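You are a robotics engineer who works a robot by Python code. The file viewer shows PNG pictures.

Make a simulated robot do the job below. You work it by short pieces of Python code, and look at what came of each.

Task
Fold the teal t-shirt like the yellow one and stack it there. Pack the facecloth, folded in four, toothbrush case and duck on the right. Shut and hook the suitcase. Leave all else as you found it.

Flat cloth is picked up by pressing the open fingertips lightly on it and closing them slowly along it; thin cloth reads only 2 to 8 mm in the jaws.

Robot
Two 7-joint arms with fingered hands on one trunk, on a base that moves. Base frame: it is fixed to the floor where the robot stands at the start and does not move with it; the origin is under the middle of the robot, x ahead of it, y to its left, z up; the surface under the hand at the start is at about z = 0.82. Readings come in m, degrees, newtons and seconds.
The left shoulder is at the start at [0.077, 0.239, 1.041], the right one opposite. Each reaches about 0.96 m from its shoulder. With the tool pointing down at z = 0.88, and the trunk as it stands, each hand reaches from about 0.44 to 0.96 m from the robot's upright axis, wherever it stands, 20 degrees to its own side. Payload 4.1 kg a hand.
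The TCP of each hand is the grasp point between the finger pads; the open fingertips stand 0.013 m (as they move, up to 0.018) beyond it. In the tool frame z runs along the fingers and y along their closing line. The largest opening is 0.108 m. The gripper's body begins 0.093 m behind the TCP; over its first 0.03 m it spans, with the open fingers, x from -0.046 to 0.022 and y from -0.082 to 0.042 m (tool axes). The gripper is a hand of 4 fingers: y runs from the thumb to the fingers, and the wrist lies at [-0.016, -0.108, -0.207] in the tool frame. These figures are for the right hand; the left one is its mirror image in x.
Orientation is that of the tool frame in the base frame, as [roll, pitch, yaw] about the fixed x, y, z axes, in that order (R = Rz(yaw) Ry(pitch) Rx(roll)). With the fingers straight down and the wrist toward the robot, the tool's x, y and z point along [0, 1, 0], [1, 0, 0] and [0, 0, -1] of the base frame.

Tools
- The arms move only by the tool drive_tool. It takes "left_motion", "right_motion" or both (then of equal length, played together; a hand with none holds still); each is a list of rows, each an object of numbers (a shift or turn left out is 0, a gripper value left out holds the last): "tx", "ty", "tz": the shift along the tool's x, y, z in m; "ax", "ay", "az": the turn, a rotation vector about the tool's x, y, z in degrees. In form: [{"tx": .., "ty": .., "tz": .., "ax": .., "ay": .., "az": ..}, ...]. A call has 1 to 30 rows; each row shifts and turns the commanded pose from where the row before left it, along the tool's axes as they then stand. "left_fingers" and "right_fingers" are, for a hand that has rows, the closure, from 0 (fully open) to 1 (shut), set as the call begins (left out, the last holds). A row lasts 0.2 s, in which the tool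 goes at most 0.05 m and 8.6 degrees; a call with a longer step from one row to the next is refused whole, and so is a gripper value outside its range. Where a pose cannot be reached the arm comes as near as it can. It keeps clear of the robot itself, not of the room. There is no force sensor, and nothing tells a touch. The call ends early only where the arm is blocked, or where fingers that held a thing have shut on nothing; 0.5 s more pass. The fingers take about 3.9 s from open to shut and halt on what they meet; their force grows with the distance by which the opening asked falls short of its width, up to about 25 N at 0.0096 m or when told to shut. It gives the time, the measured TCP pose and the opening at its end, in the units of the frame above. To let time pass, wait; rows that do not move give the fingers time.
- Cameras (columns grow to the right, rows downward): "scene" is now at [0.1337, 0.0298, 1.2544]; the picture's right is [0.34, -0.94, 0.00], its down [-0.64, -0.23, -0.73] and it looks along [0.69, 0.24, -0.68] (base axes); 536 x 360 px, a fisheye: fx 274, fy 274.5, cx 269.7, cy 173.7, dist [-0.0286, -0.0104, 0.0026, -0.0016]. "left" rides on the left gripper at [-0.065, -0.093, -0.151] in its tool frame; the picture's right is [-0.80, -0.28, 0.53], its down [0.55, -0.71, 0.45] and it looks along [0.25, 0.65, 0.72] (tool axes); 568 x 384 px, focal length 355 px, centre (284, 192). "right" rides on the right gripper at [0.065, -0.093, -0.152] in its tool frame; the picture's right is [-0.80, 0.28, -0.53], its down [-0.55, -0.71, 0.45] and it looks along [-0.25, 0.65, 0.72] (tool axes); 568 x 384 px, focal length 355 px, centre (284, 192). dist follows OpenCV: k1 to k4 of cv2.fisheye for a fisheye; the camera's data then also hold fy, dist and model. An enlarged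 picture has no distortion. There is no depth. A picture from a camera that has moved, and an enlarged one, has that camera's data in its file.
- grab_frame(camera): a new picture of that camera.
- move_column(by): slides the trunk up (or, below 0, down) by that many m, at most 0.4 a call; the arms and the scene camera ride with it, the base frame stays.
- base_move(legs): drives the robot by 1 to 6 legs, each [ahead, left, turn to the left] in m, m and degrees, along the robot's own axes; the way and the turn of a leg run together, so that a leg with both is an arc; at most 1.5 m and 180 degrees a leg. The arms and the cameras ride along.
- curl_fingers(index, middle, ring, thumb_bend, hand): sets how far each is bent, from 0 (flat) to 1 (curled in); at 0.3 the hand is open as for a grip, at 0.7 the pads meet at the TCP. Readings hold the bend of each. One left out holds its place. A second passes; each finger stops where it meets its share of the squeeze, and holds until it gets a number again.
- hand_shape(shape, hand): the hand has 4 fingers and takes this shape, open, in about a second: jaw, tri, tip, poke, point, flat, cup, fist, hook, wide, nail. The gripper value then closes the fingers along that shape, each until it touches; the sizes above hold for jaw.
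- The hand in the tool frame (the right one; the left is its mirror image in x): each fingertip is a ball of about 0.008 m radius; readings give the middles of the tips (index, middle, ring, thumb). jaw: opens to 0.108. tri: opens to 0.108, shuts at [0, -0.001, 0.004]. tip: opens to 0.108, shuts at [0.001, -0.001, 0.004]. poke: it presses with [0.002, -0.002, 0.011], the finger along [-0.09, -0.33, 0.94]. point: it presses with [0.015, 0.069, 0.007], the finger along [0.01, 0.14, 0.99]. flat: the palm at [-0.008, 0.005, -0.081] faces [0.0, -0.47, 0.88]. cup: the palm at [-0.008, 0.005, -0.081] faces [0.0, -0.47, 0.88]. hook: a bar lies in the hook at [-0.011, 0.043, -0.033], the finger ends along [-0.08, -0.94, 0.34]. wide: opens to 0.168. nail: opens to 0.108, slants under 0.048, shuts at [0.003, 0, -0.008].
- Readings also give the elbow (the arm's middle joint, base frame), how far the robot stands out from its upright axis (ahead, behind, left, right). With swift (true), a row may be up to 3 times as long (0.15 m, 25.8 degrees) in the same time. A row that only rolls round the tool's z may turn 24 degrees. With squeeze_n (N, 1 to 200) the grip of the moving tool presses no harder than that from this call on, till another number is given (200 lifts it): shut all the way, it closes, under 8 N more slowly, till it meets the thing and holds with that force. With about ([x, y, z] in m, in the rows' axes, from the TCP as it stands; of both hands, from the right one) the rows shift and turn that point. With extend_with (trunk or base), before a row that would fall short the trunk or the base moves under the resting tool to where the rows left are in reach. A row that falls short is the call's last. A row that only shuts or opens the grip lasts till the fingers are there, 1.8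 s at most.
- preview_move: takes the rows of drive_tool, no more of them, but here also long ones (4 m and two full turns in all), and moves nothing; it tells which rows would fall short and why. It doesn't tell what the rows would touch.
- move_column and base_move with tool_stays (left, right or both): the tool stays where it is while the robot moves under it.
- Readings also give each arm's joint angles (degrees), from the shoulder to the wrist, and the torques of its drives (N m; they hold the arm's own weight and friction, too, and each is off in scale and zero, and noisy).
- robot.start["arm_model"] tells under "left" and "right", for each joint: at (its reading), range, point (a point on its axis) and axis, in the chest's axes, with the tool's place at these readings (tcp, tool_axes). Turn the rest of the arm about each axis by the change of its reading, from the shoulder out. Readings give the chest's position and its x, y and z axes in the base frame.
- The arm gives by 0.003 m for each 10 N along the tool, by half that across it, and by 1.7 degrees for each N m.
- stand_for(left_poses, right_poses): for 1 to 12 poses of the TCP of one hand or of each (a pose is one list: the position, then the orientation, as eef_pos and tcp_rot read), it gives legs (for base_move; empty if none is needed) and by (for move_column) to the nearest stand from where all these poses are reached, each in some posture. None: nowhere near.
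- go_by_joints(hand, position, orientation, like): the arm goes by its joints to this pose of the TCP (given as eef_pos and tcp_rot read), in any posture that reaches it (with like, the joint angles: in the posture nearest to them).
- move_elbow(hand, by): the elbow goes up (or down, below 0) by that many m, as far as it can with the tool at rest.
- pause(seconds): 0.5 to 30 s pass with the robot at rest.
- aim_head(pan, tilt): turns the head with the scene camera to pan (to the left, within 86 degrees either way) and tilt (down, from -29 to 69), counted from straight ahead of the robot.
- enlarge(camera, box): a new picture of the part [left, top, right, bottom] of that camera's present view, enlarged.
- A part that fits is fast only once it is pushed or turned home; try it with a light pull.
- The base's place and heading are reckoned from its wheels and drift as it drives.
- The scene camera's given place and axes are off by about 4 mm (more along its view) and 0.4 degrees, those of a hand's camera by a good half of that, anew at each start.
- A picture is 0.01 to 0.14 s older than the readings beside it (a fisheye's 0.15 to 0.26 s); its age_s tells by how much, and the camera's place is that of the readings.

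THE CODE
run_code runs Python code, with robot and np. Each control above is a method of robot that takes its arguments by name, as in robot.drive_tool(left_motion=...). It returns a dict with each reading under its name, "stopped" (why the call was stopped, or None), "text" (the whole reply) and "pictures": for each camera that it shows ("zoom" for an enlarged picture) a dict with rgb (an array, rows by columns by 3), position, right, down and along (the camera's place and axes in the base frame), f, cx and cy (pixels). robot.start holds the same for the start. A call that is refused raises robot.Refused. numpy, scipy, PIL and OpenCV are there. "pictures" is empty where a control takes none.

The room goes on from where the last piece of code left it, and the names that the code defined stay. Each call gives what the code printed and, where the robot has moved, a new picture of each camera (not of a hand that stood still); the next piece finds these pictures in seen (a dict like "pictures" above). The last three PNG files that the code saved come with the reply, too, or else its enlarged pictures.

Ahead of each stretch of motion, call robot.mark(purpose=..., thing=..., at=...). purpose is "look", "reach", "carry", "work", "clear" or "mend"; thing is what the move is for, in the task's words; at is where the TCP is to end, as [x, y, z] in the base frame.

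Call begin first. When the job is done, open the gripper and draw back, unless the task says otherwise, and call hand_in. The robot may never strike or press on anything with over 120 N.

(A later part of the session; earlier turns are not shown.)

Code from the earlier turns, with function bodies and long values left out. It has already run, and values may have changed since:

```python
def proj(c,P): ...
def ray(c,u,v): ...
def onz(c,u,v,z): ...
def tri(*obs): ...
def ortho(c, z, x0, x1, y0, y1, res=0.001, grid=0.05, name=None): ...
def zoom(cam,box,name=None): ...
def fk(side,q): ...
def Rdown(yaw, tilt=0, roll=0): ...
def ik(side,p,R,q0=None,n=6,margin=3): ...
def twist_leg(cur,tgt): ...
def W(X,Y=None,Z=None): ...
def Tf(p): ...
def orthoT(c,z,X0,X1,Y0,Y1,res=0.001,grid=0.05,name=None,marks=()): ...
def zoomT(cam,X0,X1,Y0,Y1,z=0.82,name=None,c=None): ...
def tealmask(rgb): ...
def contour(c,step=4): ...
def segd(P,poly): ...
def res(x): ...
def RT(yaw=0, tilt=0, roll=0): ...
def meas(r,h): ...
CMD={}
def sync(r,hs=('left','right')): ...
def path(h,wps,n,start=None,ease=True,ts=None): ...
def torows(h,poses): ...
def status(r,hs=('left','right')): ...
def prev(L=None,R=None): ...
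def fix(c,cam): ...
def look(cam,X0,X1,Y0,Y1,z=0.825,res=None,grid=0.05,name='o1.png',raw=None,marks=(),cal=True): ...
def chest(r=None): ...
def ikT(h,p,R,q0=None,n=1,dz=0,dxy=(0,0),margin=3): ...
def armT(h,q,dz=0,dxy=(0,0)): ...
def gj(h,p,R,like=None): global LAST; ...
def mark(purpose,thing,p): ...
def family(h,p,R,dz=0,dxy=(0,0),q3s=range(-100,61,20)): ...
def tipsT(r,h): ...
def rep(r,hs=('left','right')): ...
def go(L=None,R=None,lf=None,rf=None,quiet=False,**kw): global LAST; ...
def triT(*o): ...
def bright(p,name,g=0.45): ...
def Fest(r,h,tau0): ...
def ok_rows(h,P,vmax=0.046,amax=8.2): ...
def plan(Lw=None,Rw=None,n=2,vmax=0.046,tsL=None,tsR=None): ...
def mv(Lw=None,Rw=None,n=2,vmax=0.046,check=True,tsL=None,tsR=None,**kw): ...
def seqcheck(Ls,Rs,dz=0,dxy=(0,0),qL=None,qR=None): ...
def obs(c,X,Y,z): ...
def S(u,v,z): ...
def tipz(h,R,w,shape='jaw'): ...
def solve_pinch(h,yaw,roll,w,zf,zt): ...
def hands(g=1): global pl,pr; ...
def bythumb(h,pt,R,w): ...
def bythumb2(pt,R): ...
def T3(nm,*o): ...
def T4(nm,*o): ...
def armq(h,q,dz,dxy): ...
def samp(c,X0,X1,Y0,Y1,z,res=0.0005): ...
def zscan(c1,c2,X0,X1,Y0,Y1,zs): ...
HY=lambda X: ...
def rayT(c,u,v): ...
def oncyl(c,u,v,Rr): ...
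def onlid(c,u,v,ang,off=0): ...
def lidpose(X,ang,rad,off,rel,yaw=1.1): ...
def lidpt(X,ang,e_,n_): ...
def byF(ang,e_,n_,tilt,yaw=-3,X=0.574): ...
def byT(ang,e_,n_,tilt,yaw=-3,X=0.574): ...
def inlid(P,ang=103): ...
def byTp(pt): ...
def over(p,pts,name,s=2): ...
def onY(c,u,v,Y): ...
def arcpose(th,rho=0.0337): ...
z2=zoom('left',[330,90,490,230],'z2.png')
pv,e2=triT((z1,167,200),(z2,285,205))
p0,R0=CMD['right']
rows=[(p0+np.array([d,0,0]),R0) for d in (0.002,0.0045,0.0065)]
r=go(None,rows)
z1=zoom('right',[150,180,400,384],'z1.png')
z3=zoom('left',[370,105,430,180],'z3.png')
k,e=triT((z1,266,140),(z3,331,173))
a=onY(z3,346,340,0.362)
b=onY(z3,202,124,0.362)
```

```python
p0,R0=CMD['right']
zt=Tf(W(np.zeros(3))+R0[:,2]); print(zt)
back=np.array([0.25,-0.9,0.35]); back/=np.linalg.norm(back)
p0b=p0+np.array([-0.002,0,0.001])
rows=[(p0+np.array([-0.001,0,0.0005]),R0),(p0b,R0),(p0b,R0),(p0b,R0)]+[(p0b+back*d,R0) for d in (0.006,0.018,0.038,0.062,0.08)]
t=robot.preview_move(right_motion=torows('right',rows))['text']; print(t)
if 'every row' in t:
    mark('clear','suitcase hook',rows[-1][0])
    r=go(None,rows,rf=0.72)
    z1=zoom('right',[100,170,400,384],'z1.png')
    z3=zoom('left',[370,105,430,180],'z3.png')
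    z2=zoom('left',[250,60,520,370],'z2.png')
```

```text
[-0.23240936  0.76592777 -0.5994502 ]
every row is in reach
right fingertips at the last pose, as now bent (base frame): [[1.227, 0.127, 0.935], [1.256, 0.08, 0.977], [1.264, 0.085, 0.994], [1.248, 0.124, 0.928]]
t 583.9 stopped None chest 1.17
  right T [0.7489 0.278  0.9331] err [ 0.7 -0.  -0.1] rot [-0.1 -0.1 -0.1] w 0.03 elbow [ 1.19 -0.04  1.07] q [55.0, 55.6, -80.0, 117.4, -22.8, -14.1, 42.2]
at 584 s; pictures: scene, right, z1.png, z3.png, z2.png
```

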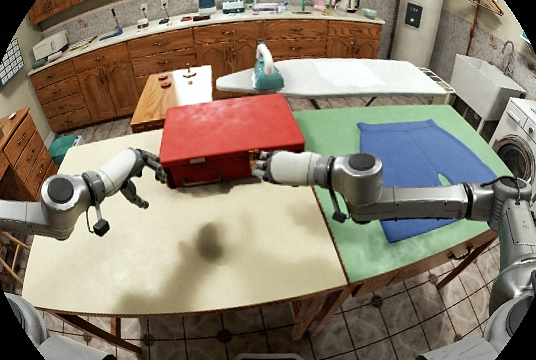

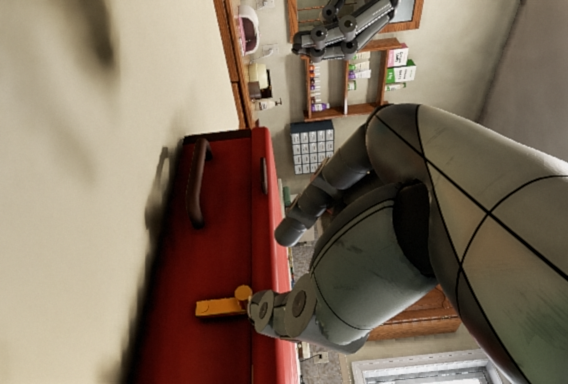

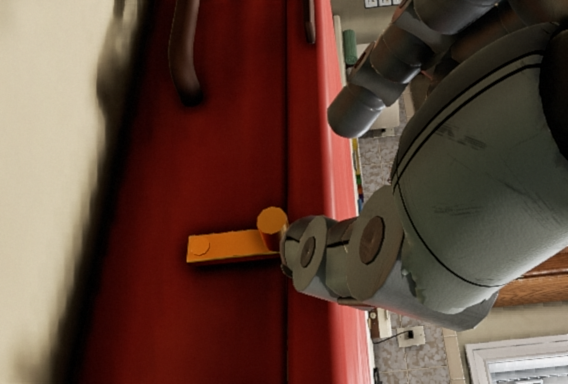

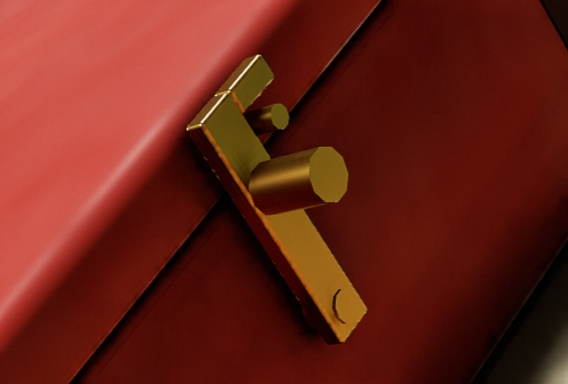

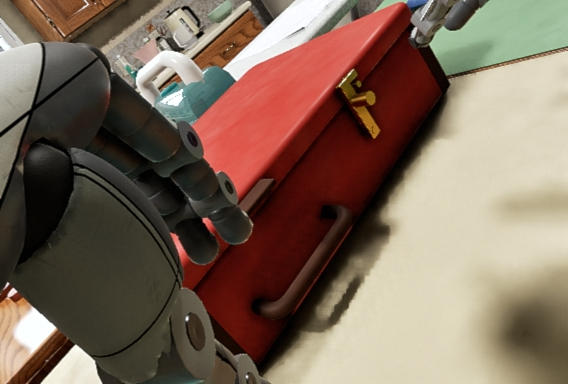

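```python
pL=np.array([0.45,0.15,1.0]); pR=np.array([0.84,0.16,1.0])
mark('clear','suitcase',pR)
r=mv([(pL,CMD['left'][1])],[(pR,CMD['right'][1])],n=13,lf=0,rf=0)
print(r['left_gripper_width'],r['right_gripper_width'])
u=proj(seen['scene'] if False else r['pictures']['scene'],W(np.array([0.726,0.36,0.897]))); print(u)
zs=zoom('scene',[int(u[0])-45,int(u[1])-30,int(u[0])+45,int(u[1])+30],'zs.png')
zs2=zoom('scene',[130,70,340,210],'zs2.png')
```

```text
t 588.0 stopped None chest 1.17
  left T [0.4511 0.1505 0.9994] err [ 1.1  0.5 -0.6] rot [-0.   0.1 -0.2] w 0.1031 elbow [ 0.09 -0.11  1.34] q [6.1, 118.9, -45.6, 143.9, -64.9, -26.8, 151.8]
  right T [0.8415 0.1607 1.0003] err [1.5 0.7 0.3] rot [-0.2 -0.  -0. ] w 0.1029 elbow [ 1.27 -0.18  1.14] q [42.4, 80.5, -68.5, 138.1, -25.2, -8.4, 44.9]
0.1031 0.1029
Traceback (most recent call last):
  File "code228", line 6, in <module>
    u=proj(seen['scene'] if False else r['pictures']['scene'],W(np.array([0.726,0.36,0.897]))); print(u)
                                       ~~~~~~~~~~~~~^^^^^^^^^
KeyError: 'scene'
at 588 s; pictures: scene, right, left
```

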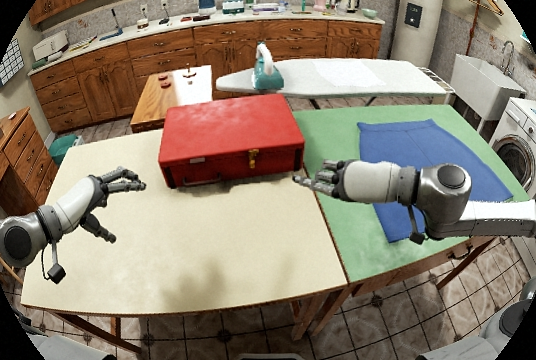

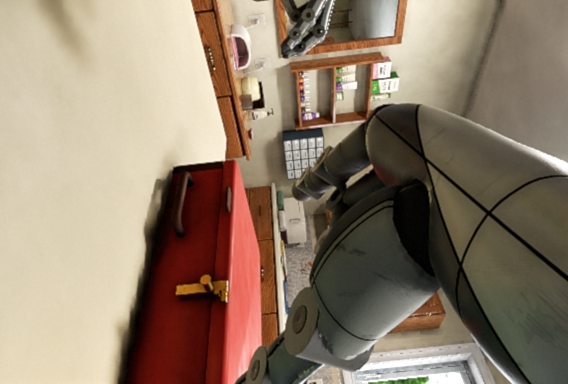

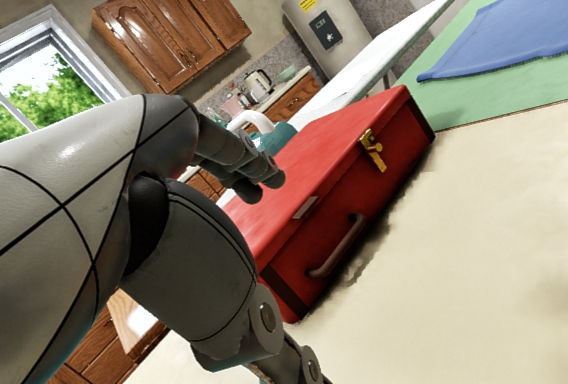

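```python
zs=zoom('right',[155,255,255,325],'zs.png')
zs1=zoom('scene',[222,138,288,182],'zs1.png')
zs2=zoom('scene',[130,70,340,210],'zs2.png')
```

```text
at 588 s; pictures: zs.png, zs1.png, zs2.png
```

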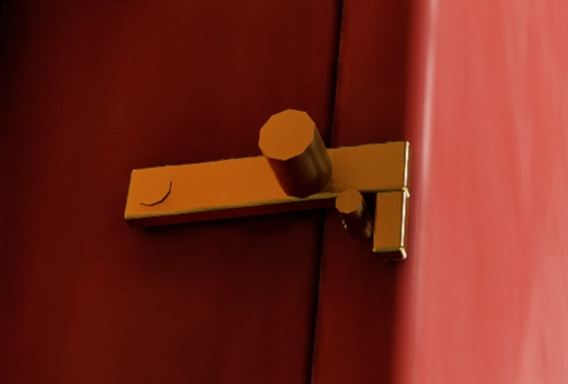

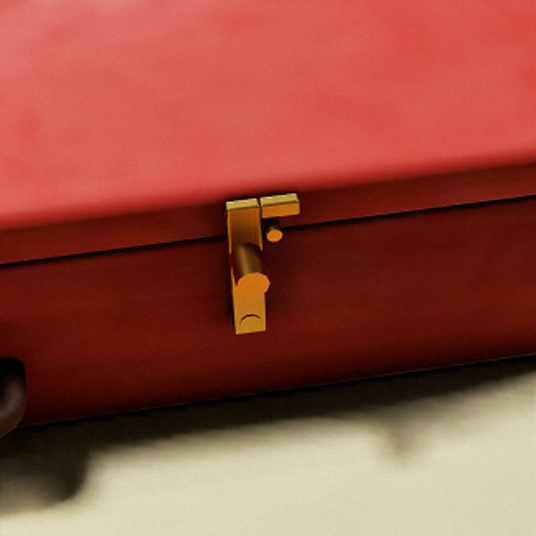

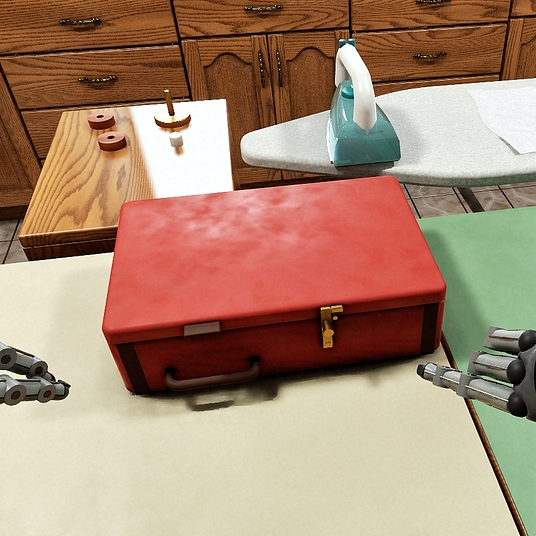

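Request:
hand_in()

```text
Handed in.
```

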